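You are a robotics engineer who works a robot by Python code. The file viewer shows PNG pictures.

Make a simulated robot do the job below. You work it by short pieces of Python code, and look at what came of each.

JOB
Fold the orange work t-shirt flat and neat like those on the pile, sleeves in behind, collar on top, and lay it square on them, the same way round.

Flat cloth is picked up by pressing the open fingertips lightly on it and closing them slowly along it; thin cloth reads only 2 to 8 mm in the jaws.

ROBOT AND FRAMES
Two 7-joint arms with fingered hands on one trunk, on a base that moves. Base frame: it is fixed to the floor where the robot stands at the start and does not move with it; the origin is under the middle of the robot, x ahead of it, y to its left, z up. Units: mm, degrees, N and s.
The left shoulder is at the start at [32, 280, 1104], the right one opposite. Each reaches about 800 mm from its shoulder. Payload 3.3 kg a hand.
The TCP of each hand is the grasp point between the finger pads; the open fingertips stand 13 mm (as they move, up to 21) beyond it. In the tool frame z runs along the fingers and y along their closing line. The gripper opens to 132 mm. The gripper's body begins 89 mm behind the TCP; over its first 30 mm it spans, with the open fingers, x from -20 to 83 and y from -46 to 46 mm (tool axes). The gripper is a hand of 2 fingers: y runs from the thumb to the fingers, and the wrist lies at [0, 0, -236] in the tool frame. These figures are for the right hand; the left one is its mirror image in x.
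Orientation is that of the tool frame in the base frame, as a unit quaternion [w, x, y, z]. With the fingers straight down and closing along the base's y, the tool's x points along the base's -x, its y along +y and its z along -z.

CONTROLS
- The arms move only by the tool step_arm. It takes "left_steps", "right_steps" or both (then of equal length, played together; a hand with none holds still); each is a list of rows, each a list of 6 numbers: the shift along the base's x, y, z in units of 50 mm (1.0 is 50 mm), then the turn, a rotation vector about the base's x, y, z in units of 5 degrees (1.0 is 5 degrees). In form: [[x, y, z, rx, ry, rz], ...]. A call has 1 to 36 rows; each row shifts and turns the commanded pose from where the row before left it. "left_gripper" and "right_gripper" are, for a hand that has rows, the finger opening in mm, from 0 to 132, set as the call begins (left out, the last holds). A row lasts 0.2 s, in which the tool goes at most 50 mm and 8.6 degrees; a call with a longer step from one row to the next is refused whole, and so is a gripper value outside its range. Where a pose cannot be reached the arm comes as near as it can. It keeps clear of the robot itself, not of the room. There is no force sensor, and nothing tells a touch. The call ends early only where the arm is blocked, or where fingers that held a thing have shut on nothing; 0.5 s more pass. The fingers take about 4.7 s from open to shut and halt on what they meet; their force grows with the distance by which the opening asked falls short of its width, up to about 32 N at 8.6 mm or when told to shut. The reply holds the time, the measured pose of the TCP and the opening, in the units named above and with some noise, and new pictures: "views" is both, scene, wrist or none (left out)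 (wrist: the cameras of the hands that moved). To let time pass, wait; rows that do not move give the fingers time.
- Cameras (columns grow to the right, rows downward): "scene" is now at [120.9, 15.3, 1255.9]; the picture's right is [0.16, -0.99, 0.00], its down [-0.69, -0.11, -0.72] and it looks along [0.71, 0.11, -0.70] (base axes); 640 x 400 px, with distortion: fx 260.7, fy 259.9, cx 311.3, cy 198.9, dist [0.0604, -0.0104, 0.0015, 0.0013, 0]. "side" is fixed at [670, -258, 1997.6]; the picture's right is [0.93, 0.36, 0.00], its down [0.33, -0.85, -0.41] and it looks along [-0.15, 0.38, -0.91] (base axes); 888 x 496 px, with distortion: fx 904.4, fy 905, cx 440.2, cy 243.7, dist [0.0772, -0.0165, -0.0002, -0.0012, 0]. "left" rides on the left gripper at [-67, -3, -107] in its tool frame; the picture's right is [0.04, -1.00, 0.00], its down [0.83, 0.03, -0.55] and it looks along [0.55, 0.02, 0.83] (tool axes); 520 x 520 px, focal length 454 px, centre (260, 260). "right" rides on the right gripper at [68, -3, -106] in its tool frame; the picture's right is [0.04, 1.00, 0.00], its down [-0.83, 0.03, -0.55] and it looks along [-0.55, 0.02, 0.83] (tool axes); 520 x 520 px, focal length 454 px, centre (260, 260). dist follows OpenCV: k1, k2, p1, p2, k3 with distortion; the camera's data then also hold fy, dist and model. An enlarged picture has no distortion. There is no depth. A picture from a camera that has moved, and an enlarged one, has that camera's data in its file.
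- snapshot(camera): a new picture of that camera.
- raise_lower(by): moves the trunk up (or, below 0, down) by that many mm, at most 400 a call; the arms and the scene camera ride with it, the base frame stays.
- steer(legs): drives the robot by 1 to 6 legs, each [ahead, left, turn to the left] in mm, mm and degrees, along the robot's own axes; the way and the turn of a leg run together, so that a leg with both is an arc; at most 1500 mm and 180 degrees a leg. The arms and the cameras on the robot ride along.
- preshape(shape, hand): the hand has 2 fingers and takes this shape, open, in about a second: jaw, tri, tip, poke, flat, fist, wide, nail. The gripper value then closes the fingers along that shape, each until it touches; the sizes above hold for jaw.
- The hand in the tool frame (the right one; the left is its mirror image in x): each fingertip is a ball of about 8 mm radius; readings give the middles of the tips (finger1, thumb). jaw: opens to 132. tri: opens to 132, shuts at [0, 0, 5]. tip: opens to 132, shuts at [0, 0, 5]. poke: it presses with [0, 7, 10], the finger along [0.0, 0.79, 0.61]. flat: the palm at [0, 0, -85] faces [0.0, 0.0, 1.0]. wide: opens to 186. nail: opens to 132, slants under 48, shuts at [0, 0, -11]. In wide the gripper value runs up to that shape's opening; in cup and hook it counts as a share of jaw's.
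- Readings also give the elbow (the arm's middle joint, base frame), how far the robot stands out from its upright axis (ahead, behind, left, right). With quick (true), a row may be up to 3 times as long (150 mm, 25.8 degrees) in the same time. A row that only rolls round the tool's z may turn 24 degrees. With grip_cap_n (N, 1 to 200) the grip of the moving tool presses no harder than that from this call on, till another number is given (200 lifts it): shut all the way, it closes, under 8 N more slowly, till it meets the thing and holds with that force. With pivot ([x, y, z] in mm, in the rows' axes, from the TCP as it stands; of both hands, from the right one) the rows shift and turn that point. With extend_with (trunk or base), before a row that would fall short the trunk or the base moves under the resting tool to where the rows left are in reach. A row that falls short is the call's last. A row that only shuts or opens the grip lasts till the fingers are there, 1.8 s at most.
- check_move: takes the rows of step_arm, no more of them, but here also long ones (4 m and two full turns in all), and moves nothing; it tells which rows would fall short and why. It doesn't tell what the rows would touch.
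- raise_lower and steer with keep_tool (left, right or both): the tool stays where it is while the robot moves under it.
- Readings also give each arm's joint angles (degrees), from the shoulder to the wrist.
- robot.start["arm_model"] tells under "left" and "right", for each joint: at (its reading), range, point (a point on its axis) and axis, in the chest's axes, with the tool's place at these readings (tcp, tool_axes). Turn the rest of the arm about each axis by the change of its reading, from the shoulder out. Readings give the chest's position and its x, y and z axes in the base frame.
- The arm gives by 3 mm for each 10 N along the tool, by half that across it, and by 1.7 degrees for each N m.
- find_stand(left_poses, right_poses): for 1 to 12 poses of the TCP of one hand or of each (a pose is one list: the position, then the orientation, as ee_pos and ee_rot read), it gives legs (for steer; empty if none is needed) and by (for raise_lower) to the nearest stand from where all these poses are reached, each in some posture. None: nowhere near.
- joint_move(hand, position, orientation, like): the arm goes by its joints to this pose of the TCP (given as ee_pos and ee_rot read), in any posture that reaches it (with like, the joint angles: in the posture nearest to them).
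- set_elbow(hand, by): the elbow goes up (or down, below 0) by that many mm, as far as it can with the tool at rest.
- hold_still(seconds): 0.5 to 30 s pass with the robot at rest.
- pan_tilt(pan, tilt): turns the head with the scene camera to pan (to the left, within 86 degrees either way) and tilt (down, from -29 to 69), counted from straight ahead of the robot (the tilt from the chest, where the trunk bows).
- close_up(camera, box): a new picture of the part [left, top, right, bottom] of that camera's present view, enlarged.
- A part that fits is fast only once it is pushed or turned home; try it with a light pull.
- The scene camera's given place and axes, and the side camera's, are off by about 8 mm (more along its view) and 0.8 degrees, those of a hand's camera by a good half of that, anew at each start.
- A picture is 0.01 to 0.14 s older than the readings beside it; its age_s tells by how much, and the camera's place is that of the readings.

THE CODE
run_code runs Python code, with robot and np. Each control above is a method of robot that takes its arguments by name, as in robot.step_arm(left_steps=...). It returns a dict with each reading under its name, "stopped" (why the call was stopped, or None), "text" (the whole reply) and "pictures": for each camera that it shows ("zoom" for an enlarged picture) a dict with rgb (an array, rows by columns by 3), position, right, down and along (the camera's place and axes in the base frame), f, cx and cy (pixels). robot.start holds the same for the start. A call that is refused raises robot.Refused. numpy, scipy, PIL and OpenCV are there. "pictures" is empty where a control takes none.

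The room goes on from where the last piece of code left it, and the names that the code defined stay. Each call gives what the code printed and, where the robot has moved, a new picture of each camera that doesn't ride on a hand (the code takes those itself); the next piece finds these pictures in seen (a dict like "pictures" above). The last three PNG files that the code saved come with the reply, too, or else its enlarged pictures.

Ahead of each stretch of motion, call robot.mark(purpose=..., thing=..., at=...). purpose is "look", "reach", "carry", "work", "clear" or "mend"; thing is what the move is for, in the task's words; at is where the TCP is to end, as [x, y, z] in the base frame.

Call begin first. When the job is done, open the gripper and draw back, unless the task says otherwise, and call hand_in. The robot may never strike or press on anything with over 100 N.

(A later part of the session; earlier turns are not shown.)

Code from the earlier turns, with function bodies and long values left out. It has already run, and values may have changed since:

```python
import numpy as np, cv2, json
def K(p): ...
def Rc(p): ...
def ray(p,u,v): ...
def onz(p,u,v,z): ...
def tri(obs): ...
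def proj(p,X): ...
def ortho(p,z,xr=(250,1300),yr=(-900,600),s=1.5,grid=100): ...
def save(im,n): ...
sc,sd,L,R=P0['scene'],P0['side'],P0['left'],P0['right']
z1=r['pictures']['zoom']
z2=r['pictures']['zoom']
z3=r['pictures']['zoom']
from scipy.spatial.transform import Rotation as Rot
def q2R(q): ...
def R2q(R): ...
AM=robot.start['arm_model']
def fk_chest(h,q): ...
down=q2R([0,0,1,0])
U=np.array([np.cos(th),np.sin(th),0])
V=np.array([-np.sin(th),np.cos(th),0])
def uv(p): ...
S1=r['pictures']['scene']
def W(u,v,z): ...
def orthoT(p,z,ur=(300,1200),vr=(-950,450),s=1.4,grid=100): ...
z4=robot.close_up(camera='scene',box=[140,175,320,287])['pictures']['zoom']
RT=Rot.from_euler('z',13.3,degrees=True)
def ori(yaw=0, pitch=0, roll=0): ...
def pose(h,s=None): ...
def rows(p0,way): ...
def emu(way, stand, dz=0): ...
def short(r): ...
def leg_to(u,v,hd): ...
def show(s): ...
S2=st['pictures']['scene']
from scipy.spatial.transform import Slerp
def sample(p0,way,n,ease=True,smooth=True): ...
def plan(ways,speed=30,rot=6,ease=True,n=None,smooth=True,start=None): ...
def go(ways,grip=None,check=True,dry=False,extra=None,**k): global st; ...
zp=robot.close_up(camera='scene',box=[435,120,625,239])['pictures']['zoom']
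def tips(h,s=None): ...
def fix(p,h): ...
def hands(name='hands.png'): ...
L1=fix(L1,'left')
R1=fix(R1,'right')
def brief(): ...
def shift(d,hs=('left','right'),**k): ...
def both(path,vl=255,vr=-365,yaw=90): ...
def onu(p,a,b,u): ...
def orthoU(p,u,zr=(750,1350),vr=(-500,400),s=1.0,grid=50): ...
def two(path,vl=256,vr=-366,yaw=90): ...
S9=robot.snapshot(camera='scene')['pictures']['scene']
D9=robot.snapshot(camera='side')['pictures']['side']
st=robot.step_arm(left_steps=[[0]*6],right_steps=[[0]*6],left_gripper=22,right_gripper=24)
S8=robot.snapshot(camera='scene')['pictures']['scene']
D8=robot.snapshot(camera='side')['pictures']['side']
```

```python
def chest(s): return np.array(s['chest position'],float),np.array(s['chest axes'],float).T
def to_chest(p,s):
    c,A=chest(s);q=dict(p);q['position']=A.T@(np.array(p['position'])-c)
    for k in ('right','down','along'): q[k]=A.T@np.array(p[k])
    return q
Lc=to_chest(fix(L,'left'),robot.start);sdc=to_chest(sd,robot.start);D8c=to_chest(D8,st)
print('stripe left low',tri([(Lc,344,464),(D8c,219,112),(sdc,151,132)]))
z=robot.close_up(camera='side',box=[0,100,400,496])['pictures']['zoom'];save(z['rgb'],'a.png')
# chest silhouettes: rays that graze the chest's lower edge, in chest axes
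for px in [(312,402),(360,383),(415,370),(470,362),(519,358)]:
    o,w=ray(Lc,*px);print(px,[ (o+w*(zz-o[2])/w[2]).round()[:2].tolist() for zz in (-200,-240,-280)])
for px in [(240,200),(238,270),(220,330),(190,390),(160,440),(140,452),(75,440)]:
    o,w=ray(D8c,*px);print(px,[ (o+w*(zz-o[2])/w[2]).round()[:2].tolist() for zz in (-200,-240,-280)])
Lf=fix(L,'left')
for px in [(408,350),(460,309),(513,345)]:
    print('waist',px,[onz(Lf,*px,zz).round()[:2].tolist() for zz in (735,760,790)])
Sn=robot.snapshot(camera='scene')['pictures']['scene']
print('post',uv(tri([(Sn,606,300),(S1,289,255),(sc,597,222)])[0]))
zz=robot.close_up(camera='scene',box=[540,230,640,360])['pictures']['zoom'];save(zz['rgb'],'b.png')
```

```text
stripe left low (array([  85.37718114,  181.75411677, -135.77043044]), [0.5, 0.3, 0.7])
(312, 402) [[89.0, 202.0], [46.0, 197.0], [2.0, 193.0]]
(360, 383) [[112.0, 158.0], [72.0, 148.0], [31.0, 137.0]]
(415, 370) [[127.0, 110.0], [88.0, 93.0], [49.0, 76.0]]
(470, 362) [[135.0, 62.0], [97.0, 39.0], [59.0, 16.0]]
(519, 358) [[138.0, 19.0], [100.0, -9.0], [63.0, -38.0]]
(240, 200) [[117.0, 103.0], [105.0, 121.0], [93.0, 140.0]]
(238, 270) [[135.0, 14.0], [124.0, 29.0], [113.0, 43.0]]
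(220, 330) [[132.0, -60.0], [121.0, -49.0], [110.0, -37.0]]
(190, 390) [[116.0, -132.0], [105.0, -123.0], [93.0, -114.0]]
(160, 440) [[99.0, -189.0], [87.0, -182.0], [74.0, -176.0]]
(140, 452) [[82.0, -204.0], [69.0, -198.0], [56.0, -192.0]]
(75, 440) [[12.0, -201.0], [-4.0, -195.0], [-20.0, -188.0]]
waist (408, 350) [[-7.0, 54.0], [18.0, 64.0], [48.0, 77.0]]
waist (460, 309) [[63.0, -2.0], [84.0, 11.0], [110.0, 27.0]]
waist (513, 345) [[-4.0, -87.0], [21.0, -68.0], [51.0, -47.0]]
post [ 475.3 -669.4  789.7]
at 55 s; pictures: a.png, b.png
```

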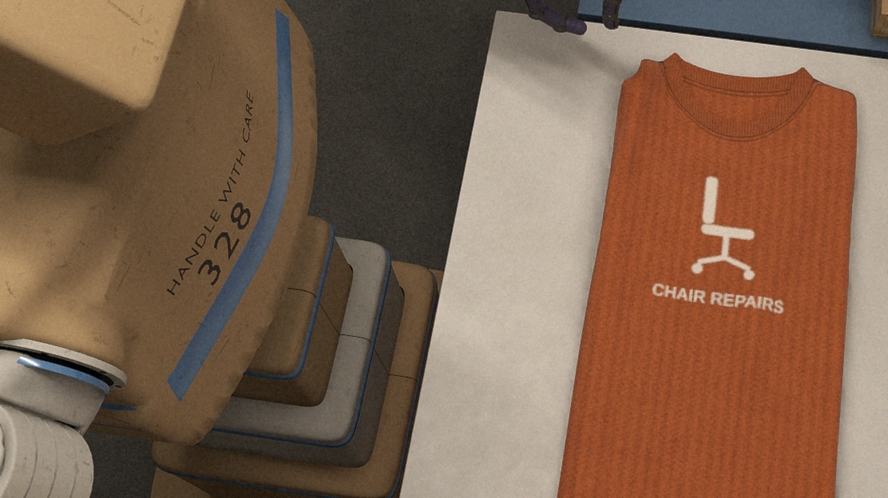

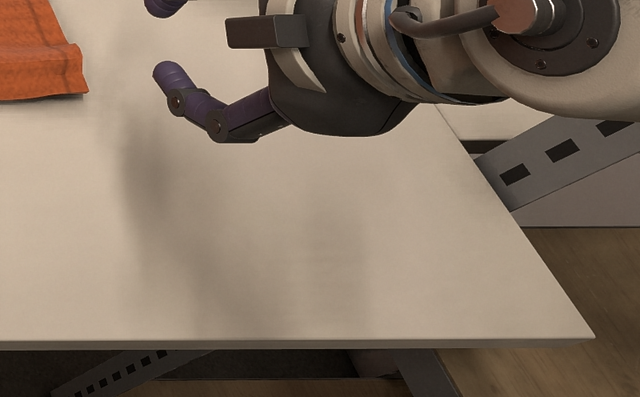

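```python
from scipy.optimize import least_squares
print('base',[onz(Lf,*px,160).round()[:2].tolist() for px in [(380,62),(262,140),(272,88),(497,80),(275,262)]],[onz(sd,*px,160).round()[:2].tolist() for px in [(328,340),(300,440),(20,440),(290,305),(240,283)]],onz(Lf,420,50,90).round())
g=np.clip((sc['rgb'][230:400,100:640]/255.)**0.55*255,0,255).astype(np.uint8);g2=np.clip((S1['rgb'][230:400,100:640]/255.)**0.55*255,0,255).astype(np.uint8)
save(cv2.resize(np.vstack([g,g2]),None,fx=2,fy=2,interpolation=cv2.INTER_CUBIC),'a.png')
def chest_at(u,v,hd,z,pitch=2.0):
    A=(Rot.from_euler('z',13.3+hd,degrees=True)*Rot.from_euler('y',pitch,degrees=True)).as_matrix()
    return W(u,v,z)+A[:,0]*10,A
def fkw(h,q,C):
    p,M,pts=fk_chest(h,q);c,A=C;return A@p+c,A@M,pts@A.T+c
def ik(h,p,Rr,C,q0,w=0.02,qref=None):
    rg=np.array(AM[h]['range']);M0=Rr.as_matrix();qref=np.array(q0 if qref is None else qref,float)
    def f(q):
        pp,M,_=fkw(h,q,C);return np.r_[pp-p,300*Rot.from_matrix(M@M0.T).as_rotvec(),w*(q-qref)]
    s=least_squares(f,np.clip(q0,rg[:,0]+1.1,rg[:,1]-1.1),bounds=(rg[:,0]+1,rg[:,1]-1),max_nfev=60)
    return s.x,np.linalg.norm(s.fun[:6])
OBS={'post':([462,-705,0],[512,-648,2000]),'board':([-500,-1000,1155],[500,-650,1208]),'board2':([-500,-1000,620],[500,-650,700]),'table':([398,-860,775],[1150,340,801])}
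def clear(h,q,C):
    p,M,pts=fkw(h,q,C);segs=[(pts[0],pts[1],62),(pts[1],pts[3],58),(pts[3],pts[5],55),(pts[5],p-M[:,2]*100,45)]
    out={}
    for n,(lo,hi) in OBS.items():
        best=1e9
        for a,b,r in segs:
            X=a+np.linspace(0,1,12)[:,None]*(b-a);T=np.stack([X@U,X@V,X[:,2]],1)
            best=min(best,np.linalg.norm(np.maximum(np.maximum(np.array(lo)-T,T-np.array(hi)),0),axis=1).min()-r)
        out[n]=int(best)
    return out
def oh(yaw,pitch,tilt):
    # fingers down closing along v (yaw 0: camera sides along u), tilted about the closing line, pitched about the fold line, then yawed
    return RT*Rot.from_euler('z',yaw,degrees=True)*Rot.from_euler('y',-pitch,degrees=True)*Rot.from_euler('x',-tilt,degrees=True)*Rot.from_euler('z',90,degrees=True)*down
c0=chest(st)
for h in ('left','right'): print(h,uv(fkw(h,st[h+'_joint angles'],c0)[0]),uv(st[h+'_ee_pos']),clear(h,st[h+'_joint angles'],c0))
for su,sv,hd,z in [(310,-290,-10,1135),(310,-290,-15,1135),(310,-290,-20,1135),(310,-260,-15,1135),(310,-290,-5,1135)]:
    C=chest_at(su,sv,hd,z)
    for h,v,tl in (('left',-542,30),('right',-718,25),('right',-718,35)):
        res=[]
        for u in (970,995,1020):
            q,e=ik(h,W(u,v,1155),oh(0,82,tl),C,[70,0,0,40,0,-20,90 if h=='left' else 90]);res.append((u,round(e,1),int(q[3]),clear(h,q,C)['post']))
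        print(su,sv,hd,h,tl,res,q.round(),clear(h,q,C))
```

```text
base [[254.0, -7.0], [97.0, 247.0], [211.0, 221.0], [208.0, -261.0], [-242.0, 225.0]] [[234.0, 210.0], [268.0, -2.0], [-251.0, -197.0], [125.0, 253.0], [3.0, 260.0]] [ 262. -109.   90.]
left [522.9 256.1 937.7] [525.4 256.7 935.3] {'post': 789, 'board': 747, 'board2': 902, 'table': 178}
right [ 521.7 -368.   936.3] [ 524.6 -366.9  934.7] {'post': 67, 'board': 58, 'board2': 384, 'table': 176}
310 -290 -10 left 30 [(970, np.float64(111.4), 77, 314), (995, np.float64(95.1), 3, 408), (1020, np.float64(89.0), 3, 409)] [ 94. -22.  15.   3.  -7. -13. 171.] {'post': 409, 'board': 418, 'board2': 615, 'table': 272}
310 -290 -10 right 25 [(970, np.float64(0.0), 72, 50), (995, np.float64(0.0), 62, 48), (1020, np.float64(0.0), 49, 41)] [ 79. -21.  30.  49.  30. -22. 130.] {'post': 41, 'board': 18, 'board2': 362, 'table': 239}
310 -290 -10 right 35 [(970, np.float64(0.0), 61, 51), (995, np.float64(0.0), 48, 48), (1020, np.float64(0.0), 29, 40)] [ 88. -21.  36.  29.  38.  -1. 132.] {'post': 40, 'board': 18, 'board2': 379, 'table': 278}
310 -290 -15 left 30 [(970, np.float64(75.7), 73, 309), (995, np.float64(82.5), 67, 336), (1020, np.float64(59.2), 3, 382)] [ 95. -22.  14.   3.   1. -13. 171.] {'post': 382, 'board': 391, 'board2': 600, 'table': 272}
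310 -290 -15 right 25 [(970, np.float64(0.0), 62, 43), (995, np.float64(0.0), 49, 39), (1020, np.float64(0.0), 28, 29)] [ 88. -20.  33.  29.  28. -12. 135.] {'post': 29, 'board': 21, 'board2': 380, 'table': 277}
310 -290 -15 right 35 [(970, np.float64(0.0), 48, 44), (995, np.float64(0.0), 26, 39), (1020, np.float64(4.5), 11, 15)] [ 99. -19. 109.  12.   1.  29.  69.] {'post': 15, 'board': 17, 'board2': 380, 'table': 285}
310 -290 -20 left 30 [(970, np.float64(38.5), 70, 300), (995, np.float64(56.8), 3, 354), (1020, np.float64(36.8), 3, 355)] [ 96. -22.  14.   3.  10. -12. 171.] {'post': 355, 'board': 365, 'board2': 586, 'table': 272}
310 -290 -20 right 25 [(970, np.float64(0.0), 49, 33), (995, np.float64(0.0), 29, 27), (1020, np.float64(10.8), 11, 0)] [100. -19. 122.  12.   1.  16.  57.] {'post': 0, 'board': 2, 'board2': 381, 'table': 288}
310 -290 -20 right 35 [(970, np.float64(0.0), 28, 36), (995, np.float64(3.9), 9, 11), (1020, np.float64(26.6), 10, 11)] [ 98. -22. 110.  10.   0.  27.  68.] {'post': 11, 'board': 13, 'board2': 381, 'table': 286}
310 -260 -15 left 30 [(970, np.float64(99.1), 73, 324), (995, np.float64(105.7), 66, 353), (1020, np.float64(79.3), 3, 404)] [ 95. -22.  15.   3.  -1. -12. 171.] {'post': 404, 'board': 413, 'board2': 613, 'table': 272}
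310 -260 -15 right 25 [(970, np.float64(0.0), 61, 69), (995, np.float64(0.0), 48, 64), (1020, np.float64(0.0), 25, 43)] [ 89. -16.  35.  26.  25. -12. 135.] {'post': 43, 'board': 45, 'board2': 386, 'table': 279}
310 -260 -15 right 35 [(970, np.float64(0.0), 49, 70), (995, np.float64(0.0), 29, 64), (1020, np.float64(5.9), 11, 31)] [ 99. -16. 110.  12.   1.  26.  67.] {'post': 31, 'board': 34, 'board2': 386, 'table': 285}
310 -290 -5 left 30 [(970, np.float64(130.3), 3, 433), (995, np.float64(124.5), 3, 434), (1020, np.float64(122.4), 3, 435)] [ 94. -22.  15.   3. -15. -13. 171.] {'post': 435, 'board': 443, 'board2': 630, 'table': 274}
310 -290 -5 right 25 [(970, np.float64(0.0), 81, 55), (995, np.float64(0.0), 72, 52), (1020, np.float64(0.0), 62, 46)] [ 75. -19.  29.  62.  32. -28. 126.] {'post': 46, 'board': 18, 'board2': 350, 'table': 217}
310 -290 -5 right 35 [(970, np.float64(0.0), 72, 56), (995, np.float64(0.0), 62, 54), (1020, np.float64(0.0), 49, 48)] [ 80. -20.  29.  50.  41. -12. 128.] {'post': 48, 'board': 18, 'board2': 370, 'table': 241}
at 55 s; pictures: a.png
```

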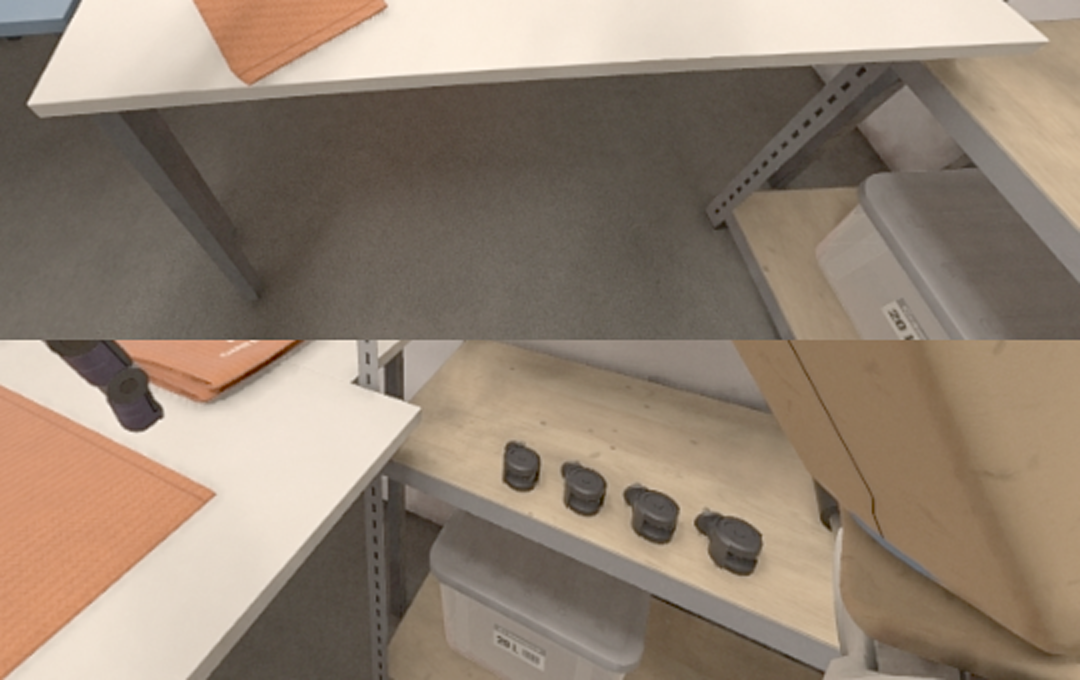

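```python
DD=171
def pair(cu,cv,z,yaw,pitch,tl,tr,D=None):
    D=D or DD;d=Rot.from_euler('z',yaw,degrees=True).apply([0,D/2,0])
    return {'left':(W(cu+d[0],cv+d[1],z),oh(yaw,pitch,tl)),'right':(W(cu-d[0],cv-d[1],z),oh(yaw,pitch,tr))}
def rel(pp,sa,sb):
    # poses held relative to the robot while it goes from stand sa to stand sb
    Rr=Rot.from_euler('z',sb[2]-sa[2],degrees=True)
    return {h:(Rr.apply(p-W(sa[0],sa[1],0))+W(sb[0],sb[1],0),Rr*S) for h,(p,S) in pp.items()}
s1=(235,-190,25);s2=(308,-285,-19);ZT=1100
cvp=-617
seq=[(s1,pair(682,-57,900,90,0,40,36)),(s1,pair(682,-57,818,90,0,40,36)),(s1,pair(682,-45,1000,90,10,40,36)),(s1,pair(700,-30,1160,90,35,40,36)),
 (s2,pair(890,-560,1195,15,65,42,30)),(s2,pair(990,cvp,1160,0,85,47,24)),(s2,pair(900,cvp,1075,0,70,45,32)),(s2,pair(790,cvp,965,0,55,42,42)),(s2,pair(682,cvp,858,0,40,40,50))]
def simulate(seq,q0s,n=4):
    for h,q in q0s:
        print(h);prev=None;q=np.array(q,float)
        for s,pp in seq:
            C=chest_at(*s,ZT,3.0)
            if prev is None: steps=[pp[h]]
            else:
                a=rel(prev[1],prev[0],s)[h];sl=Slerp([0,1],Rot.concatenate([a[1],pp[h][1]]))
                steps=[(a[0]+(pp[h][0]-a[0])*t,sl(t)) for t in np.linspace(0,1,n+1)[1:]]
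            em=0;cm={}
            for p,S in steps:
                q,e=ik(h,p,S,C,q,w=0.05);em=max(em,e)
                for k,v in clear(h,q,C).items(): cm[k]=min(cm.get(k,1e9),v)
            pts=fkw(h,q,C)[2]
            print('  ',uv(pp[h][0]).round(),'err',round(em,1),'q',q.round().astype(int).tolist(),'elb',uv(pts[3]).round(),'wr',uv(pts[5]).round(),{k:cm[k] for k in ('post','board','table')})
            prev=(s,pp)
simulate(seq,[('left',st['left_joint angles']),('right',st['right_joint angles']),('right',[50,-10,-20,70,0,-70,120])])
```

```text
left
   [596. -57. 900.] err 0.2 q [118, -7, -101, 116, -73, -23, 100] elb [ 404.  126. 1216.] wr [ 445.  -57. 1081.] {'post': 536, 'board': 542, 'table': 130}
   [596. -57. 818.] err 0.0 q [107, -11, -111, 112, -68, -36, 98] elb [ 425.  116. 1158.] wr [445. -57. 999.] {'post': 536, 'board': 545, 'table': 48}
   [ 596.  -45. 1000.] err 0.0 q [132, -8, -91, 110, -82, -5, 92] elb [ 369.  105. 1280.] wr [ 445.  -76. 1178.] {'post': 516, 'board': 518, 'table': 94}
   [ 614.  -30. 1160.] err 0.0 q [162, -22, -102, 76, -83, 22, 54] elb [ 286.   -6. 1341.] wr [ 463. -134. 1308.] {'post': 459, 'board': 470, 'table': 267}
   [ 868. -477. 1195.] err 0.0 q [149, -7, -125, 81, -45, -9, 12] elb [ 566. -143. 1329.] wr [ 673. -366. 1269.] {'post': 198, 'board': 217, 'table': 236}
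   [ 990. -532. 1160.] err 0.0 q [123, -6, -146, 52, 3, -13, -23] elb [ 654. -159. 1225.] wr [ 829. -359. 1174.] {'post': 290, 'board': 301, 'table': 236}
   [ 900. -532. 1075.] err 0.0 q [130, -5, -137, 80, -12, -26, -9] elb [ 640. -149. 1257.] wr [ 743. -364. 1132.] {'post': 310, 'board': 320, 'table': 236}
   [ 790. -532.  965.] err 0.0 q [126, -10, -128, 97, -30, -35, 12] elb [ 633. -177. 1241.] wr [ 646. -374. 1066.] {'post': 239, 'board': 270, 'table': 161}
   [ 682. -532.  858.] err 0.0 q [116, -19, -123, 101, -42, -40, 32] elb [ 625. -222. 1190.] wr [ 566. -380.  997.] {'post': 172, 'board': 262, 'table': 70}
right
   [768. -57. 900.] err 0.2 q [121, -14, -126, 73, -70, 4, -71] elb [ 568. -245. 1217.] wr [ 628.  -57. 1091.] {'post': 168, 'board': 161, 'table': 134}
   [768. -57. 818.] err 0.0 q [110, -16, -131, 71, -65, -3, -67] elb [ 578. -231. 1164.] wr [ 628.  -57. 1009.] {'post': 168, 'board': 161, 'table': 52}
   [ 768.  -45. 1000.] err 0.0 q [132, -6, -118, 77, -70, 8, -71] elb [ 563. -287. 1272.] wr [ 628.  -78. 1188.] {'post': 168, 'board': 161, 'table': 98}
   [ 786.  -30. 1160.] err 0.0 q [142, 8, -109, 75, -63, 10, -70] elb [ 563. -365. 1315.] wr [ 646. -140. 1317.] {'post': 168, 'board': 161, 'table': 236}
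   [ 912. -643. 1195.] err 0.0 q [131, 6, -111, 58, -53, -13, -51] elb [ 462. -641. 1273.] wr [ 702. -576. 1282.] {'post': -51, 'board': -23, 'table': 265}
   [ 990. -702. 1160.] err 0.0 q [113, 0, -119, 38, -28, -27, -49] elb [ 512. -626. 1189.] wr [ 775. -606. 1179.] {'post': -55, 'board': -44, 'table': 265}
   [ 900. -702. 1075.] err 0.0 q [118, 8, -113, 68, -59, -40, -31] elb [ 492. -660. 1211.] wr [ 712. -577. 1144.] {'post': -58, 'board': -58, 'table': 258}
   [ 790. -702.  965.] err 0.0 q [119, 0, -127, 89, -83, -31, 4] elb [ 503. -625. 1212.] wr [ 646. -544. 1066.] {'post': -58, 'board': -58, 'table': 161}
   [ 682. -702.  858.] err 0.0 q [115, -15, -145, 103, -83, -16, 26] elb [ 522. -559. 1182.] wr [ 584. -521.  974.] {'post': -16, 'board': -13, 'table': 61}
right
   [768. -57. 900.] err 1.3 q [58, -6, -44, 84, 1, -114, 152] elb [ 582. -284.  953.] wr [ 629.  -57. 1090.] {'post': 168, 'board': 161, 'table': 93}
   [768. -57. 818.] err 0.0 q [51, -2, -50, 81, 2, -104, 157] elb [ 571. -306.  921.] wr [ 628.  -57. 1009.] {'post': 168, 'board': 161, 'table': 52}
   [ 768.  -45. 1000.] err 21.8 q [66, -11, -32, 84, 0, -114, 149] elb [ 588. -261.  992.] wr [ 640.  -71. 1178.] {'post': 168, 'board': 161, 'table': 73}
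   [ 786.  -30. 1160.] err 20.7 q [81, -17, -10, 84, 0, -114, 149] elb [ 590. -234. 1070.] wr [ 648. -138. 1316.] {'post': 168, 'board': 161, 'table': 149}
   [ 912. -643. 1195.] err 0.0 q [83, -9, -20, 67, 17, -80, 171] elb [ 530. -602. 1078.] wr [ 702. -576. 1282.] {'post': -8, 'board': 33, 'table': 207}
   [ 990. -702. 1160.] err 0.1 q [82, -15, -8, 39, 25, -33, 171] elb [ 532. -575. 1075.] wr [ 775. -606. 1179.] {'post': -6, 'board': 41, 'table': 202}
   [ 900. -702. 1075.] err 0.0 q [67, -12, -27, 68, 59, -58, 146] elb [ 516. -575.  999.] wr [ 712. -577. 1144.] {'post': 14, 'board': 44, 'table': 140}
   [ 790. -702.  965.] err 21.1 q [46, -22, -20, 88, 83, -39, 105] elb [ 471. -514.  923.] wr [ 647. -556. 1048.] {'post': 12, 'board': 44, 'table': 64}
   [ 682. -702.  858.] err 36.4 q [20, -22, -23, 104, 83, -24, 95] elb [ 377. -480.  853.] wr [ 569. -539.  943.] {'post': 62, 'board': 44, 'table': -2}
at 55 s; pictures: none, as the robot has not moved
```

```python
def ik_sw(h,p,Rr,C,sw,q0):
    # sw: elbow's swivel, 0 up, 90 outward, 180 down
    rg=np.array(AM[h]['range']);M0=Rr.as_matrix();sg=1 if h=='left' else -1
    def f(q):
        pp,M,pts=fkw(h,q,C);n=pts[5]-pts[1];n/=np.linalg.norm(n);up=np.array([0,0,1.]);up-=n*(up@n);up/=np.linalg.norm(up);o=sg*np.cross(up,n)
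        e=pts[3]-pts[1];a=np.degrees(np.arctan2(e@o,e@up));da=(a-sw+180)%360-180
        return np.r_[pp-p,300*Rot.from_matrix(M@M0.T).as_rotvec(),0.5*da]
    s=least_squares(f,np.clip(q0,rg[:,0]+3.1,rg[:,1]-3.1),bounds=(rg[:,0]+3,rg[:,1]-3),max_nfev=40)
    return s.x,np.linalg.norm(s.fun)
FL=Rot.from_euler('z',180,degrees=True)
def scan(s,u,v,z,pitch,tilt,flip,zt=ZT,yaw=0):
    C=chest_at(*s,zt,3.0);S=oh(yaw,pitch,tilt)*(FL if flip else Rot.identity());out=[]
    for sw in (10,30,50,120,150,170,190,210):
        best=None
        for q7 in (-60,60):
            q,e=ik_sw('right',W(u,v,z),S,C,sw,[120 if sw<90 else 60,0,-(180-sw)*0.9,70,0,-30,q7])
            if best is None or e<best[1]: best=(q,e)
        q,e=best
        if e<1.5:
            c=clear('right',q,C);out.append(f"{sw}:{min(c['post'],c['board'])}/{c['table']} q5,6,7={int(q[4])},{int(q[5])},{int(q[6])}")
    return out
s2=(308,-280,-18)
for u,z,p,ts in [(972,1150,88,(20,30)),(880,1060,70,(20,35)),(780,960,50,(20,35)),(682,858,35,(30,42)),(682,858,20,(30,42))]:
    for t in ts: print(u,z,p,t,scan(s2,u,-702,z,p,t,True))
```

```text
972 1150 88 20 ['30:-54/263 q5,6,7=-20,-30,152', '50:-58/263 q5,6,7=-20,-35,133', '120:-58/212 q5,6,7=-1,-46,59', '150:-55/170 q5,6,7=10,-45,25', '170:-20/158 q5,6,7=16,-41,4', '190:19/159 q5,6,7=20,-37,-15']
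972 1150 88 30 ['30:-23/263 q5,6,7=-35,-34,150', '50:-48/263 q5,6,7=-31,-43,132', '120:-57/220 q5,6,7=10,-55,54', '150:-23/191 q5,6,7=27,-47,22', '170:6/184 q5,6,7=33,-39,3', '190:33/187 q5,6,7=36,-30,-14']
880 1060 70 20 ['30:-55/246 q5,6,7=-34,-30,159', '50:-58/246 q5,6,7=-43,-37,145', '120:-44/177 q5,6,7=-45,-66,82', '150:-58/104 q5,6,7=-5,-74,28', '170:-33/89 q5,6,7=30,-72,-15', '190:19/97 q5,6,7=47,-65,-44']
880 1060 70 35 ['30:-41/242 q5,6,7=-61,-34,168', '50:-58/242 q5,6,7=-68,-47,155', '120:-58/171 q5,6,7=-2,-84,53', '150:-40/136 q5,6,7=65,-73,-17', '170:4/125 q5,6,7=70,-61,-36', '190:47/123 q5,6,7=68,-48,-50']
780 960 50 20 ['30:-55/174 q5,6,7=-44,-24,164', '50:-58/174 q5,6,7=-61,-30,155', '150:-55/67 q5,6,7=42,-99,-14', '170:-34/39 q5,6,7=-34,-98,26']
780 960 50 35 ['120:-55/134 q5,6,7=40,-105,14', '150:-58/70 q5,6,7=-57,-107,65']
682 858 35 30 ['120:-55/82 q5,6,7=39,-111,11', '150:-43/12 q5,6,7=-16,-110,29']
682 858 35 42 []
682 858 20 30 ['30:-58/93 q5,6,7=-70,-7,164']
682 858 20 42 []
at 55 s; pictures: none, as the robot has not moved
```

```python
def axes0(h):
    m=AM[h];T=np.eye(3);A=[]
    for i in range(7):
        a=np.array(m['axis'][i]);a=a/np.linalg.norm(a);A.append(T@a);T=T@Rot.from_rotvec(a*np.radians(0-m['at'][i])).as_matrix()
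    return np.array(A)
for h in ('left','right'): print(h,axes0(h).round(2).tolist())
```

```text
left [[0.0, -1.0, -0.0], [1.0, 0.0, 0.0], [-0.0, -0.0, 1.0], [0.0, -1.0, -0.0], [1.0, 0.0, 0.0], [0.0, -1.0, -0.0], [-0.0, -0.0, 1.0]]
right [[0.0, -1.0, -0.0], [-1.0, -0.0, -0.0], [0.0, 0.0, -1.0], [0.0, -1.0, -0.0], [-1.0, -0.0, -0.0], [0.0, -1.0, -0.0], [0.0, 0.0, -1.0]]
at 55 s; pictures: none, as the robot has not moved
```

```python
def rodr(a,t):
    Kx=np.array([[0,-a[2],a[1]],[a[2],0,-a[0]],[-a[1],a[0],0]]);return np.eye(3)+np.sin(t)[:,None,None]*Kx+(1-np.cos(t))[:,None,None]*(Kx@Kx)
def fkb(h,Q):
    m=AM[h];N=len(Q);Rm=np.tile(np.eye(3),(N,1,1));t=np.zeros((N,3));P=[];A=[]
    for i in range(7):
        a=np.array(m['axis'][i]);a=a/np.linalg.norm(a);p=np.array(m['point'][i])
        P.append(Rm@p+t);A.append(Rm@a);r=rodr(a,np.radians(Q[:,i]-m['at'][i]))
        t=t+np.einsum('nij,nj->ni',Rm,p-r@p);Rm=Rm@r
    return Rm@np.array(m['tcp'])+t,Rm@np.array(m['tool_axes']).T,np.stack(P,1),np.stack(A,1)
def ikb(h,Pt,Mt,Q,it=40,mg=4):
    rg=np.array(AM[h]['range']);Q=Q.copy();idx=[0,1,3,4,5,6]
    for k in range(it):
        p,M,P,A=fkb(h,Q);e=np.concatenate([Pt-p,250*Rot.from_matrix(Mt@M.transpose(0,2,1)).as_rotvec()],1)
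        J=np.concatenate([np.cross(A,p[:,None]-P),250*A],2).transpose(0,2,1)[:,:,idx]
        d=np.linalg.solve(J.transpose(0,2,1)@J+np.eye(6)*(400 if k<20 else 30),(J.transpose(0,2,1)@e[...,None]))[...,0]
        d=np.degrees(d);d/=np.maximum(1,np.abs(d).max(1,keepdims=True)/25)
        Q[:,idx]=np.clip(Q[:,idx]+d,rg[idx,0]+mg,rg[idx,1]-mg);Q[:,3]=np.maximum(Q[:,3],16)
    return Q,np.linalg.norm(e,axis=1),P,p,M
def evalb(h,cases,q3,flip=False):
    # cases: rows of su,sv,hd,zt,u,v,z,pitch,tilt
    cs=np.array(cases,float);N=len(cs)
    A=(Rot.from_euler('z',(13.3+cs[:,2])[:,None],degrees=True)*Rot.from_euler('y',2.5,degrees=True)).as_matrix()
    c=cs[:,:1]*U+cs[:,1:2]*V+cs[:,3:4]*np.array([0,0,1])+A[:,:,0]*12
    S=RT*Rot.from_euler('y',-cs[:,7:8],degrees=True)*Rot.from_euler('x',-cs[:,8:9],degrees=True)*Rot.from_euler('z',90+180*flip,degrees=True)*down
    Pw=cs[:,4:5]*U+cs[:,5:6]*V+cs[:,6:7]*np.array([0,0,1])
    Q=np.tile([115,5,q3,70,-30,-20,-20] if abs(q3)>80 else [65,-5,q3,70,20,-50,-10],(N,1)).astype(float)
    Q,e,P,p,M=ikb(h,np.einsum('nji,nj->ni',A,Pw-c),A.transpose(0,2,1)@S.as_matrix(),Q)
    pts=np.concatenate([P,(p-M[:,:,2]*100)[:,None]],1);pts=np.einsum('nij,nkj->nki',A,pts)+c[:,None];pts=np.stack([pts@U,pts@V,pts[...,2]],-1)
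    cl=np.full(N,1e9);tt=np.linspace(0,1,12)[None,:,None]
    for i,j,r in [(0,1,62),(1,3,58),(3,4,55),(4,5,52),(5,7,45)]:
        X=pts[:,i,None]+tt*(pts[:,j,None]-pts[:,i,None])
        for n in ('post','board','table'):
            lo,hi=map(np.array,OBS[n]);cl=np.minimum(cl,np.linalg.norm(np.maximum(np.maximum(lo-X,X-hi),0),axis=2).min(1)-r)
    return Q,e,cl,pts
import itertools
def stage(u,z,pitches,sus,svs,hds,zts,vl=-530,vr=-700,top=8,q3s=((-125,False),(-140,False),(0,True),(-25,True),(25,True))):
    stands=list(itertools.product(sus,svs,hds,zts));opt=list(itertools.product(pitches,(30,40,50)))
    cs=[s+(u,vl,z)+o for s in stands for o in opt];okL=np.zeros(len(cs),bool)
    for q3 in (-120,-140): okL|=evalb('left',cs,q3)[1]<2
    okL=okL.reshape(len(stands),-1).any(1);stands=[s for s,k in zip(stands,okL) if k];print('stage',u,z,'left ok',len(stands))
    if not stands: return
    cs=[s+(u,vr,z)+o for s in stands for o in itertools.product(pitches,(10,20,30,40,50))]
    for q3,fl in q3s:
        Q,e,cl,pts=evalb('right',cs,q3,fl);cl[e>2]=-99;print(' q3',q3)
        for i in np.argsort(-cl)[:top]:
            if cl[i]>-99: print('   ',cs[i][:4],cs[i][7:],int(cl[i]),Q[i].round().astype(int).tolist(),pts[i,3].round())
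stage(970,1145,(80,92),(310,),(-290,-270,-250,-230,-210),(-14,-18,-22,-26,-30),(1100,),top=4)
```

```text
stage 970 1145 left ok 23
 q3 -125
    (310, -210, -22, 1100) (80, 30) 51 [110, -6, -125, 21, -30, -14, -50] [ 509. -538. 1170.]
    (310, -210, -18, 1100) (92, 40) 46 [109, -2, -125, 32, -33, -39, -37] [ 529. -545. 1166.]
    (310, -230, -18, 1100) (92, 40) 39 [109, -4, -125, 33, -36, -40, -35] [ 531. -553. 1168.]
    (310, -250, -26, 1100) (92, 30) 38 [103, -14, -125, 17, -20, -25, -46] [ 500. -552. 1137.]
 q3 -140
    (310, -210, -18, 1100) (92, 40) 67 [110, -7, -140, 29, -38, -30, -23] [ 532. -524. 1166.]
    (310, -230, -18, 1100) (92, 40) 60 [110, -9, -140, 29, -40, -31, -21] [ 533. -532. 1167.]
    (310, -210, -22, 1100) (80, 30) 58 [111, -8, -140, 21, -30, -8, -36] [ 510. -532. 1171.]
    (310, -250, -18, 1100) (92, 40) 52 [110, -12, -140, 28, -43, -31, -19] [ 535. -538. 1166.]
 q3 0
    (310, -210, -18, 1100) (92, 40) 96 [84, -17, 0, 27, 39, -12, -13] [ 542. -494. 1085.]
    (310, -230, -18, 1100) (92, 40) 86 [83, -19, 0, 28, 42, -11, -14] [ 542. -502. 1085.]
    (310, -210, -18, 1100) (80, 30) 76 [81, -12, 0, 43, 31, -36, -23] [ 540. -516. 1069.]
    (310, -210, -18, 1100) (92, 30) 76 [72, -12, 0, 50, 26, -25, -16] [ 533. -515. 1029.]
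 q3 -25
    (310, -210, -18, 1100) (80, 40) 83 [90, -11, -25, 20, 35, -36, 4] [ 541. -508. 1114.]
    (310, -210, -18, 1100) (92, 40) 80 [83, -11, -25, 28, 39, -26, 9] [ 541. -512. 1076.]
    (310, -230, -18, 1100) (80, 40) 75 [90, -14, -25, 20, 38, -36, 3] [ 542. -516. 1114.]
    (310, -230, -18, 1100) (92, 40) 71 [82, -13, -25, 28, 41, -26, 7] [ 541. -520. 1076.]
 q3 25
    (310, -210, -18, 1100) (80, 20) 87 [81, -17, 25, 52, 21, -39, -44] [ 540. -504. 1068.]
    (310, -210, -18, 1100) (92, 20) 86 [72, -17, 25, 58, 8, -30, -33] [ 533. -501. 1025.]
    (310, -210, -22, 1100) (80, 30) 81 [93, -19, 25, 21, 30, -16, -38] [ 521. -509. 1130.]
    (310, -210, -22, 1100) (92, 20) 73 [77, -18, 25, 47, 7, -23, -32] [ 517. -511. 1048.]
at 55 s; pictures: none, as the robot has not moved
```

```python
def table_for(stands,poses,q3s=(-110,-125,-140),vr=-700,vl=-530,tilts=(30,36,42,48,54)):
    for s in stands:
        line=[]
        for u,z,p in poses:
            csL=[s+(u+10,vl,z,p,t) for t in (36,42,48)]
            okL=[c[-1] for c,e in zip(csL,evalb('left',csL,-135)[1]) if e<2]
            cs=[s+(u,vr,z,p,t) for t in tilts];Q,e,cl,pts=evalb('right',cs,-125)
            line.append(f"{u}: L{okL} R"+','.join(f"{int(c)}" if ee<2 else '-' for c,ee in zip(cl,e)))
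        print(s,' | '.join(line))
poses=[(970,1145,90),(920,1095,80),(860,1035,70),(780,955,55),(682,858,40)]
table_for([(310,-250,-18,1100),(310,-240,-20,1100),(300,-240,-22,1100),(280,-230,-24,1100),(260,-210,-26,1100),(230,-200,-26,1100),(250,-180,-32,1100),(200,-170,-28,1100),(220,-150,-32,1100),(170,-150,-26,1100),(170,-120,-30,1100),(280,-150,-40,1100)],poses)
```

```text
(310, -250, -18, 1100) 970: L[36, 42, 48] R-29,6,55,-,- | 920: L[36, 42, 48] R-58,-27,5,43,- | 860: L[42, 48] R-58,-49,-19,9,- | 780: L[48] R-58,-58,-,-,- | 682: L[] R-,-,-,-,-
(310, -240, -20, 1100) 970: L[36, 42, 48] R-13,23,-,-,- | 920: L[36, 42, 48] R-46,-16,16,55,- | 860: L[42, 48] R-57,-41,-12,17,48 | 780: L[48] R-58,-58,-,-,- | 682: L[] R-58,-,-,-,-
(300, -240, -22, 1100) 970: L[36, 42, 48] R16,-,-,-,- | 920: L[36, 42, 48] R-31,0,35,-,- | 860: L[36, 42, 48] R-49,-31,-1,29,64 | 780: L[42, 48] R-58,-51,-26,-,- | 682: L[] R-58,-,-,-,-
(280, -230, -24, 1100) 970: L[36, 42, 48] R-,-,-,-,- | 920: L[36, 42, 48] R3,40,-,-,- | 860: L[36, 42, 48] R-35,-7,21,57,- | 780: L[42, 48] R-58,-35,-9,16,45 | 682: L[48] R-58,-58,-,-,-
(260, -210, -26, 1100) 970: L[] R-,-,-,-,- | 920: L[36, 42, 48] R-,-,-,-,- | 860: L[36, 42, 48] R-1,27,63,-,- | 780: L[36, 42, 48] R-36,-11,14,43,75 | 682: L[48] R-58,-42,-17,-,-
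(230, -200, -26, 1100) 970: L[] R-,-,-,-,- | 920: L[42, 48] R-,-,-,-,- | 860: L[36, 42, 48] R38,-,-,-,- | 780: L[36, 42, 48] R-10,13,42,81,- | 682: L[42, 48] R-46,-24,2,32,57
(250, -180, -32, 1100) 970: L[] R-,-,-,-,- | 920: L[36, 42, 48] R-,-,-,-,- | 860: L[36, 42, 48] R-,-,-,-,- | 780: L[36, 42, 48] R15,38,67,103,- | 682: L[42, 48] R-24,-4,20,48,57
(200, -170, -28, 1100) 970: L[] R-,-,-,-,- | 920: L[] R-,-,-,-,- | 860: L[42, 48] R-,-,-,-,- | 780: L[42, 48] R40,72,-,-,- | 682: L[42, 48] R0,21,48,63,57
(220, -150, -32, 1100) 970: L[] R-,-,-,-,- | 920: L[] R-,-,-,-,- | 860: L[42, 48] R-,-,-,-,- | 780: L[36, 42, 48] R48,-,-,-,- | 682: L[42, 48] R17,37,62,63,57
(170, -150, -26, 1100) 970: L[] R-,-,-,-,- | 920: L[] R-,-,-,-,- | 860: L[] R-,-,-,-,- | 780: L[] R-,-,-,-,- | 682: L[48] R24,46,63,63,-
(170, -120, -30, 1100) 970: L[] R-,-,-,-,- | 920: L[] R-,-,-,-,- | 860: L[] R-,-,-,-,- | 780: L[] R-,-,-,-,- | 682: L[48] R24,-,-,-,-
(280, -150, -40, 1100) 970: L[36, 42, 48] R-,-,-,-,- | 920: L[36, 42, 48] R-,-,-,-,- | 860: L[36, 42, 48] R-,-,-,-,- | 780: L[36, 42, 48] R40,64,91,-,- | 682: L[42, 48] R12,29,50,63,57
at 55 s; pictures: none, as the robot has not moved
```

```python
def track(h,q,C,way,n=10,wts=None):
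    out=[];q=np.array(q,float);p,M,_=fkw(h,q,C);a=(p,Rot.from_matrix(M))
    for b in way:
        sl=Slerp([0,1],Rot.concatenate([a[1],b[1]]))
        for t in np.linspace(0,1,n+1)[1:]: q,e=ik(h,a[0]+(b[0]-a[0])*t,sl(t),C,q,w=0.05)
        out.append(q.round(1));a=b
    return out
C=chest(st)
way=[(W(u,256,z),ori(90,p)) for u,z,p in [(634,817,0),(665,960,15),(665,1080,32),(635,1220,48),(612,1330,57),(770,1180,62),(915,1054,66),(576,828,40),(525,935,30)]]
for o in track('left',[105,27.7,-125.8,78.1,-63.5,17.7,-39.2],C,way,4): print(o)
print('actual 93.2,25.7,-124.8,69.3,-58.4,13.2,-43.3 | 163.4,47.8,-107.9,117.9,-79.6,5.8,-21 | 100.4,28,-122.8,61.8,-15.3,-20.8,-54.9 | 118.2,50.5,-132,144.2,-62,-35.8,-4.6')
s=(310,-245,-19,1100)
for u,z in [(970,1145),(880,1055),(780,955),(682,865)]:
  for p in (90,75,60):
    for t in (28,38):
        cs=[s+(u,-700,z,p,t)];l=[]
        for q3 in (-40,-20,0,20,40):
            Q,e,cl,pts=evalb('right',cs,q3,True)
            l.append(f"{q3}:{int(cl[0])} {Q[0,[1,4,5,6]].round().astype(int).tolist()}" if e[0]<2 else f'{q3}:-')
        print(u,p,t,'  '.join(l))
```

```text
[  93.9   24.3 -128.6   67.7  -55.5   15.8  -42.5]
[ 113.7   35.2 -122.8   90.6  -61.6    6.   -34.8]
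[ 129.6   44.4 -117.6  109.8  -66.7   -3.2  -26.2]
[ 148.3   49.8 -110.2  122.1  -75.7   -1.9  -18.8]
[ 160.4   48.5 -104.9  117.4  -81.4    4.7  -21.6]
[ 128.1   45.9 -116.9  105.   -49.2  -27.4  -36.8]
[  99.6   26.6 -123.9   59.   -14.5  -19.3  -54.1]
[  90.    51.6 -139.2  122.6  -10.8  -56.3  -52.6]
[ 126.    44.2 -146.   143.   -49.1  -36.5   -7. ]
actual 93.2,25.7,-124.8,69.3,-58.4,13.2,-43.3 | 163.4,47.8,-107.9,117.9,-79.6,5.8,-21 | 100.4,28,-122.8,61.8,-15.3,-20.8,-54.9 | 118.2,50.5,-132,144.2,-62,-35.8,-4.6
970 90 28 -40:-17 [2, 21, -43, 26]  -20:23 [-7, 27, -35, 1]  0:59 [-16, 28, -27, -20]  20:-  40:-
970 90 38 -40:41 [-9, 37, -38, 19]  -20:63 [-16, 41, -25, 1]  0:-  20:-  40:-
970 75 28 -40:-19 [3, 2, -56, 33]  -20:25 [-8, 24, -50, -3]  0:57 [-16, 35, -40, -27]  20:-  40:-
970 75 38 -40:45 [-10, 24, -51, 19]  -20:-  0:-  20:-  40:-
970 60 28 -40:-  -20:-  0:-  20:-  40:-
970 60 38 -40:-  -20:-  0:-  20:-  40:-
880 90 28 -40:-43 [12, 38, -49, 10]  -20:19 [-2, 34, -41, -10]  0:51 [-19, 26, -34, -30]  20:-  40:-
880 90 38 -40:5 [1, 57, -43, -6]  -20:62 [-12, 50, -31, -23]  0:-  20:-  40:-
880 75 28 -40:-58 [14, 26, -69, 14]  -20:23 [-5, 45, -58, -28]  0:-  20:-  40:-
880 75 38 -40:7 [-1, 63, -59, -21]  -20:64 [-14, 61, -45, -40]  0:-  20:-  40:-
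880 60 28 -40:-  -20:33 [-9, 62, -69, -49]  0:-  20:-  40:-
880 60 38 -40:19 [-5, 67, -72, -34]  -20:66 [-16, 72, -55, -53]  0:-  20:-  40:-
780 90 28 -40:-4 [20, 49, -40, 2]  -20:-6 [5, 33, -35, -9]  0:-8 [-15, 14, -31, -23]  20:-  40:-
780 90 38 -40:-6 [7, 64, -34, -14]  -20:-14 [-8, 46, -26, -25]  0:-  20:-  40:-
780 75 28 -40:-14 [18, 56, -62, -15]  -20:-11 [0, 48, -55, -34]  0:-  20:-  40:-
780 75 38 -40:12 [4, 78, -50, -39]  -20:0 [-12, 61, -40, -50]  0:-  20:-  40:-
780 60 28 -40:-  -20:-  0:-  20:-  40:-
780 60 38 -40:-  -20:-  0:-  20:-  40:-
682 90 28 -40:-18 [28, 53, -23, 6]  -20:-16 [14, 32, -19, 0]  0:-14 [-6, 8, -17, -8]  20:-  40:-
682 90 38 -40:-21 [15, 63, -20, -7]  -20:-18 [0, 40, -14, -14]  0:-  20:-  40:-
682 75 28 -40:-8 [28, 58, -46, -10]  -20:-8 [11, 38, -43, -17]  0:-8 [-11, 15, -41, -26]  20:-  40:-
682 75 38 -40:0 [12, 72, -37, -31]  -20:2 [-5, 50, -32, -38]  0:-  20:-  40:-
682 60 28 -40:-  -20:0 [-2, 71, -61, -66]  0:-  20:-  40:-
682 60 38 -40:-  -20:-1 [-12, 73, -43, -72]  0:-  20:-  40:-
at 55 s; pictures: none, as the robot has not moved
```

```python
z5=robot.close_up(camera='scene',box=[435,120,625,239])['pictures']['zoom']
def big(p,f,box=None):
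    im=p['rgb'] if box is None else p['rgb'][box[1]:box[3],box[0]:box[2]]
    return cv2.resize(im,None,fx=f,fy=f,interpolation=cv2.INTER_CUBIC)
# bundle adjustment: camera offsets in each camera's own axes
obs={'tFL':[('sc',114,281),('sd',384,109),('L',56,157),('S2',108,340)],
'tFR':[('sc',624,249),('S1',310,264),('S2',633,340)],
'tBR':[('sc',504,95),('S1',196,193),('S2',533,116)],
'slv':[('sc',223,271),('sd',362,218),('L',273,95),('S2',213,337)],
'sl2':[('sc',294,233),('sd',404,311),('R',429,179),('S2',287,292),('L1',68,472)],
'arm':[('sc',286,218),('sd',437,304),('R',444,215),('S2',279,271),('L1',131,452)],
'hemN':[('sc',461,208),('R',84,274),('S2',465,272),('S1',207,307),('R1',518,85)],
'hemF':[('sc',397,114),('R',196,497),('S2',410,139),('S1',95,250)],
'fsl':[('sc',290,112),('sd',835,373),('R',424,491),('S2',296,130)],
'c1':[('sc',177,177),('sd',575,146),('S2',177,213)],'c2':[('sc',192,146),('sd',679,157),('S2',195,172)],
'seam':[('L1',107,132),('sd',486,168),('S2',183,258)]}
pics={'sc':(sc,0),'S1':(S1,0),'S2':(S2,0),'sd':(sd,1),'L':(fix(L,'left'),2),'L1':(L1,2),'R':(fix(R,'right'),3),'R1':(R1,3)}
def corr(p,d):
    q=dict(p);M=Rc(p);q['position']=np.array(p['position'])+M.T@d[:3];M2=Rot.from_rotvec(np.radians(d[3:])).as_matrix()@M
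    q['right'],q['down'],q['along']=M2;return q
names=list(obs);X0=np.array([onz(pics[obs[n][0][0]][0],*obs[n][0][1:],801)[:2] for n in names])
def res(x):
    D=x[:24].reshape(4,6);X=x[24:].reshape(-1,2);r=[]
    cp={k:corr(p,D[i]) for k,(p,i) in pics.items()}
    for n,xy in zip(names,X):
        for k,a,b in obs[n]: r+=list((proj(cp[k],[xy[0],xy[1],800.5 if n[0]=='t' else 802])[0]-[a,b])/(0.8 if k[0] in 'sS' and k!='sd' else 1.3))
    for i,sg in enumerate([(6,6,9,.6,.6,.6),(6,6,9,.6,.6,.6),(1.2,1.2,2.5,.4,.4,.4),(1.2,1.2,2.5,.4,.4,.4)]): r+=list(D[i]/np.array(sg))
    return np.array(r)
sol=least_squares(res,np.r_[np.zeros(24),X0.ravel()]);DC=sol.x[:24].reshape(4,6);print(DC.round(2),np.sqrt(np.mean(sol.fun**2)))
for n,xy in zip(names,sol.x[24:].reshape(-1,2)): print(n,uv([*xy,0])[:2])
def cz(z,parent,i):
    # carry a camera's correction over to one of its enlarged pictures
    c=corr(parent,DC[i]);T=Rc(c).T@Rc(parent);q=dict(z);q['position']=c['position']
    for k in ('right','down','along'): q[k]=T@np.array(z[k])
    return q
Z=[cz(zp,S2,0),cz(z4,S1,0),cz(z1,sc,0),cz(z2,R,3)];Z[3]['position']=corr(fix(R,'right'),DC[3])['position']
for n,o in {'top near-left':[(Z[0],232,317),(Z[1],238,275),(Z[2],383,333)],'top near-right':[(Z[0],582,314),(Z[1],436,146)],'top far-left':[(Z[0],78,62),(Z[2],134,74),(Z[3],375,484)],'collarL':[(Z[0],120,50),(Z[2],189,66),(Z[3],306,506)],'collarR':[(Z[0],261,46),(Z[1],163,110),(Z[2],378,57)],'bottom near-left':[(Z[0],194,324),(Z[1],216,299),(Z[2],332,355),(Z[3],168,80)],'chair top':[(Z[0],256,142),(Z[1],185,165),(Z[2],384,149)]}.items():
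    X,e=tri(o);print(n,uv(X),e)
save(np.hstack([orthoT(Z[0],z,(600,1100),(-880,-450),0.9,50) for z in (806,830)]),'a.png')
```

```text
[[-11.71   5.55   2.8   -0.38   0.03  -0.06]
 [  0.82   2.42  -4.86  -0.16   0.17   0.32]
 [ -0.47   0.1    3.74  -0.28   0.13   0.02]
 [  0.12   0.89   2.37   0.05   0.02  -0.25]] 0.7857892356259688
tFL [397.5 340.1]
tFR [ 400.1 -635.5]
tBR [1138.4 -853.5]
slv [397.5 145.9]
sl2 [480.   10.6]
arm [528.   29.1]
hemN [ 528.1 -384.3]
hemF [1014.6 -383.3]
fsl [1070.4   10. ]
c1 [696.1 314.7]
c2 [852.6 314.4]
seam [564.7 257.7]
top near-left [ 669.7 -510.2  824.1] [0.4, 0.6, 0.9]
top near-right [ 671.7 -779.1  823.4] [0.2, 0.2]
top far-left [ 977.7 -496.1  829.4] [0.5, 1.0, 1.1]
collarL [1012.4 -555.3  817.8] [0.4, 1.1, 1.4]
collarR [1028.9 -713.   810.5] [1.5, 0.9, 0.7]
bottom near-left [ 674.2 -489.1  809.7] [1.6, 2.2, 2.1, 2.6]
chair top [ 857.9 -612.6  830.7] [1.2, 1.2, 1.0]
at 55 s; pictures: a.png
```

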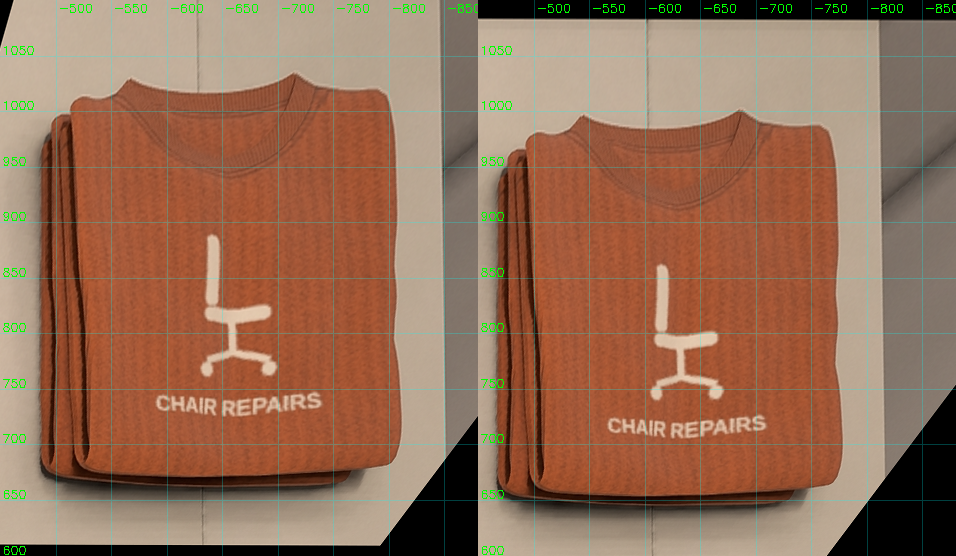

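```python
cS1,csc,cSn=corr(S1,DC[0]),corr(sc,DC[0]),corr(Sn,DC[0]);czz=cz(zz,Sn,0);cz3=cz(z3,sc,0)
def hray(p,a,b):
    o,w=ray(p,a,b);return uv(o),np.array([w@U,w@V,w[2]])
def vat(p,a,b,u):
    o,w=hray(p,a,b);return (o+w*(u-o[0])/w[0]).round()
for nm,p,a,b in [('z4 left edge',Z[1],488,260),('z4 left edge hi',Z[1],474,10),('z4 right edge',Z[1],523,260),('zz left edge',czz,475,158),('zz right edge',czz,512,210),('z3 left',cz3,545,115),('z3 right',cz3,562,133),('S1 top left',cS1,265,3),('S1 top right',cS1,280,3)]:
    print(nm,[vat(p,a,b,u).tolist() for u in (450,480,510)])
print('foot',uv(onz(csc,454,338,0)),uv(onz(csc,460,343,0)))
def uat(p,a,b,v):
    o,w=hray(p,a,b);return (o+w*(v-o[1])/w[1]).round()
for v in (-640,-655): print('board',uat(cS1,285,108,v),uat(cS1,285,125,v),uat(cS1,413,115,v),uat(cS1,414,135,v),'low',uat(cS1,296,290,v),uat(cS1,518,384,v))
```

```text
z4 left edge [[450.0, -565.0, 879.0], [480.0, -605.0, 846.0], [510.0, -645.0, 812.0]]
z4 left edge hi [[450.0, -566.0, 1079.0], [480.0, -605.0, 1062.0], [510.0, -645.0, 1045.0]]
z4 right edge [[450.0, -612.0, 852.0], [480.0, -655.0, 815.0], [510.0, -699.0, 779.0]]
zz left edge [[450.0, -490.0, 943.0], [480.0, -563.0, 874.0], [510.0, -637.0, 805.0]]
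zz right edge [[450.0, -570.0, 869.0], [480.0, -657.0, 787.0], [510.0, -744.0, 705.0]]
z3 left [[450.0, -543.0, 873.0], [480.0, -592.0, 839.0], [510.0, -641.0, 804.0]]
z3 right [[450.0, -597.0, 832.0], [480.0, -652.0, 794.0], [510.0, -706.0, 756.0]]
S1 top left [[450.0, -568.0, 1415.0], [480.0, -607.0, 1426.0], [510.0, -647.0, 1437.0]]
S1 top right [[450.0, -616.0, 1424.0], [480.0, -660.0, 1436.0], [510.0, -704.0, 1448.0]]
foot [ 497.5 -651.3    0. ] [ 477.2 -667.     0. ]
board [ 465. -640. 1230.] [ 467. -640. 1191.] [ 174. -640. 1228.] [ 166. -640. 1192.] low [ 448. -640.  676.] [-116. -640.  679.]
board [ 475. -655. 1229.] [ 477. -655. 1189.] [ 176. -655. 1227.] [ 168. -655. 1189.] low [ 457. -655.  659.] [-122. -655.  663.]
at 55 s; pictures: none, as the robot has not moved
```

```python
OBS['post']=([468,-690,0],[512,-638,2000]);OBS['board']=([-500,-1000,1185],[500,-638,1235]);OBS['board2']=([-500,-1000,630],[500,-638,682])
us=[980,950,920,890,860,830,800,760,720,690]
def zp_(u): return 858+(u-690)*1.0,np.interp(u,[690,980],[50,90])
stands=[(su,sv,hd,1100) for su in (312,285,255,225,195) for sv in (-250,-225,-200,-175,-150,-125,-100) for hd in (-16,-19,-22,-25,-28,-32,-36,-40)]
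tl=(36,43,50);tr=(32,38,44,50)
csL=[s+(u+8,-532)+zp_(u)+(t,) for s in stands for u in us for t in tl]
eL=evalb('left',csL,-132)[1].reshape(len(stands),len(us),len(tl));okL=(eL<2).any(2)
csR=[s+(u,-701)+zp_(u)+(t,) for s in stands for u in us for t in tr]
Q,e,cl,pts=evalb('right',csR,-132);cl[(e>2)|(Q[:,3]<22)]=-99;CL=cl.reshape(len(stands),len(us),len(tr));CL[~okL]=-99
def best_range(i0,i1,t0=None,t1=None):
    M=CL[:,i0:i1+1].max(2)
    if t0 is not None: M[:,0]=CL[:,i0,t0]
    if t1 is not None: M[:,-1]=CL[:,i1,t1]
    m=M.min(1);k=np.argmax(m);return int(m[k]),stands[k][:3]
out=[]
for i in range(1,9):
    for t in range(4):
        a=best_range(0,i,None,t);b=best_range(i,9,t,None);out.append((min(a[0],b[0]),us[i],tr[t],a,b))
for o in sorted(out,reverse=True)[:5]: print(o)
out=[]
for i in range(1,8):
  for j in range(i+1,9):
    for t in range(4):
      for t2 in range(4):
        a=best_range(0,i,None,t);b=best_range(i,j,t,t2);c=best_range(j,9,t2,None);out.append((min(a[0],b[0],c[0]),a[0]+b[0]+c[0],us[i],tr[t],us[j],tr[t2],a,b,c))
for o in sorted(out,reverse=True)[:6]: print(o)
```

```text
(21, 830, 50, (21, (312, -225, -22)), (46, (285, -150, -32)))
(4, 860, 44, (4, (312, -225, -22)), (33, (312, -175, -36)))
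(-5, 830, 44, (-5, (312, -225, -22)), (53, (312, -150, -40)))
(-6, 890, 44, (18, (312, -225, -22)), (-6, (312, -200, -32)))
(-11, 890, 38, (-11, (312, -225, -22)), (23, (312, -200, -36)))
(28, 153, 860, 50, 830, 50, (28, (312, -225, -22)), (79, (312, -150, -32)), (46, (285, -150, -32)))
(28, 144, 860, 50, 800, 50, (28, (312, -225, -22)), (63, (312, -150, -32)), (53, (312, -150, -40)))
(28, 132, 860, 50, 830, 44, (28, (312, -225, -22)), (51, (312, -150, -32)), (53, (312, -150, -40)))
(28, 129, 860, 50, 760, 50, (28, (312, -225, -22)), (46, (312, -150, -32)), (55, (285, -100, -40)))
(28, 123, 920, 44, 830, 50, (28, (312, -225, -22)), (49, (312, -150, -25)), (46, (285, -150, -32)))
(28, 123, 890, 50, 830, 50, (28, (312, -225, -22)), (49, (312, -150, -25)), (46, (285, -150, -32)))
at 55 s; pictures: none, as the robot has not moved
```

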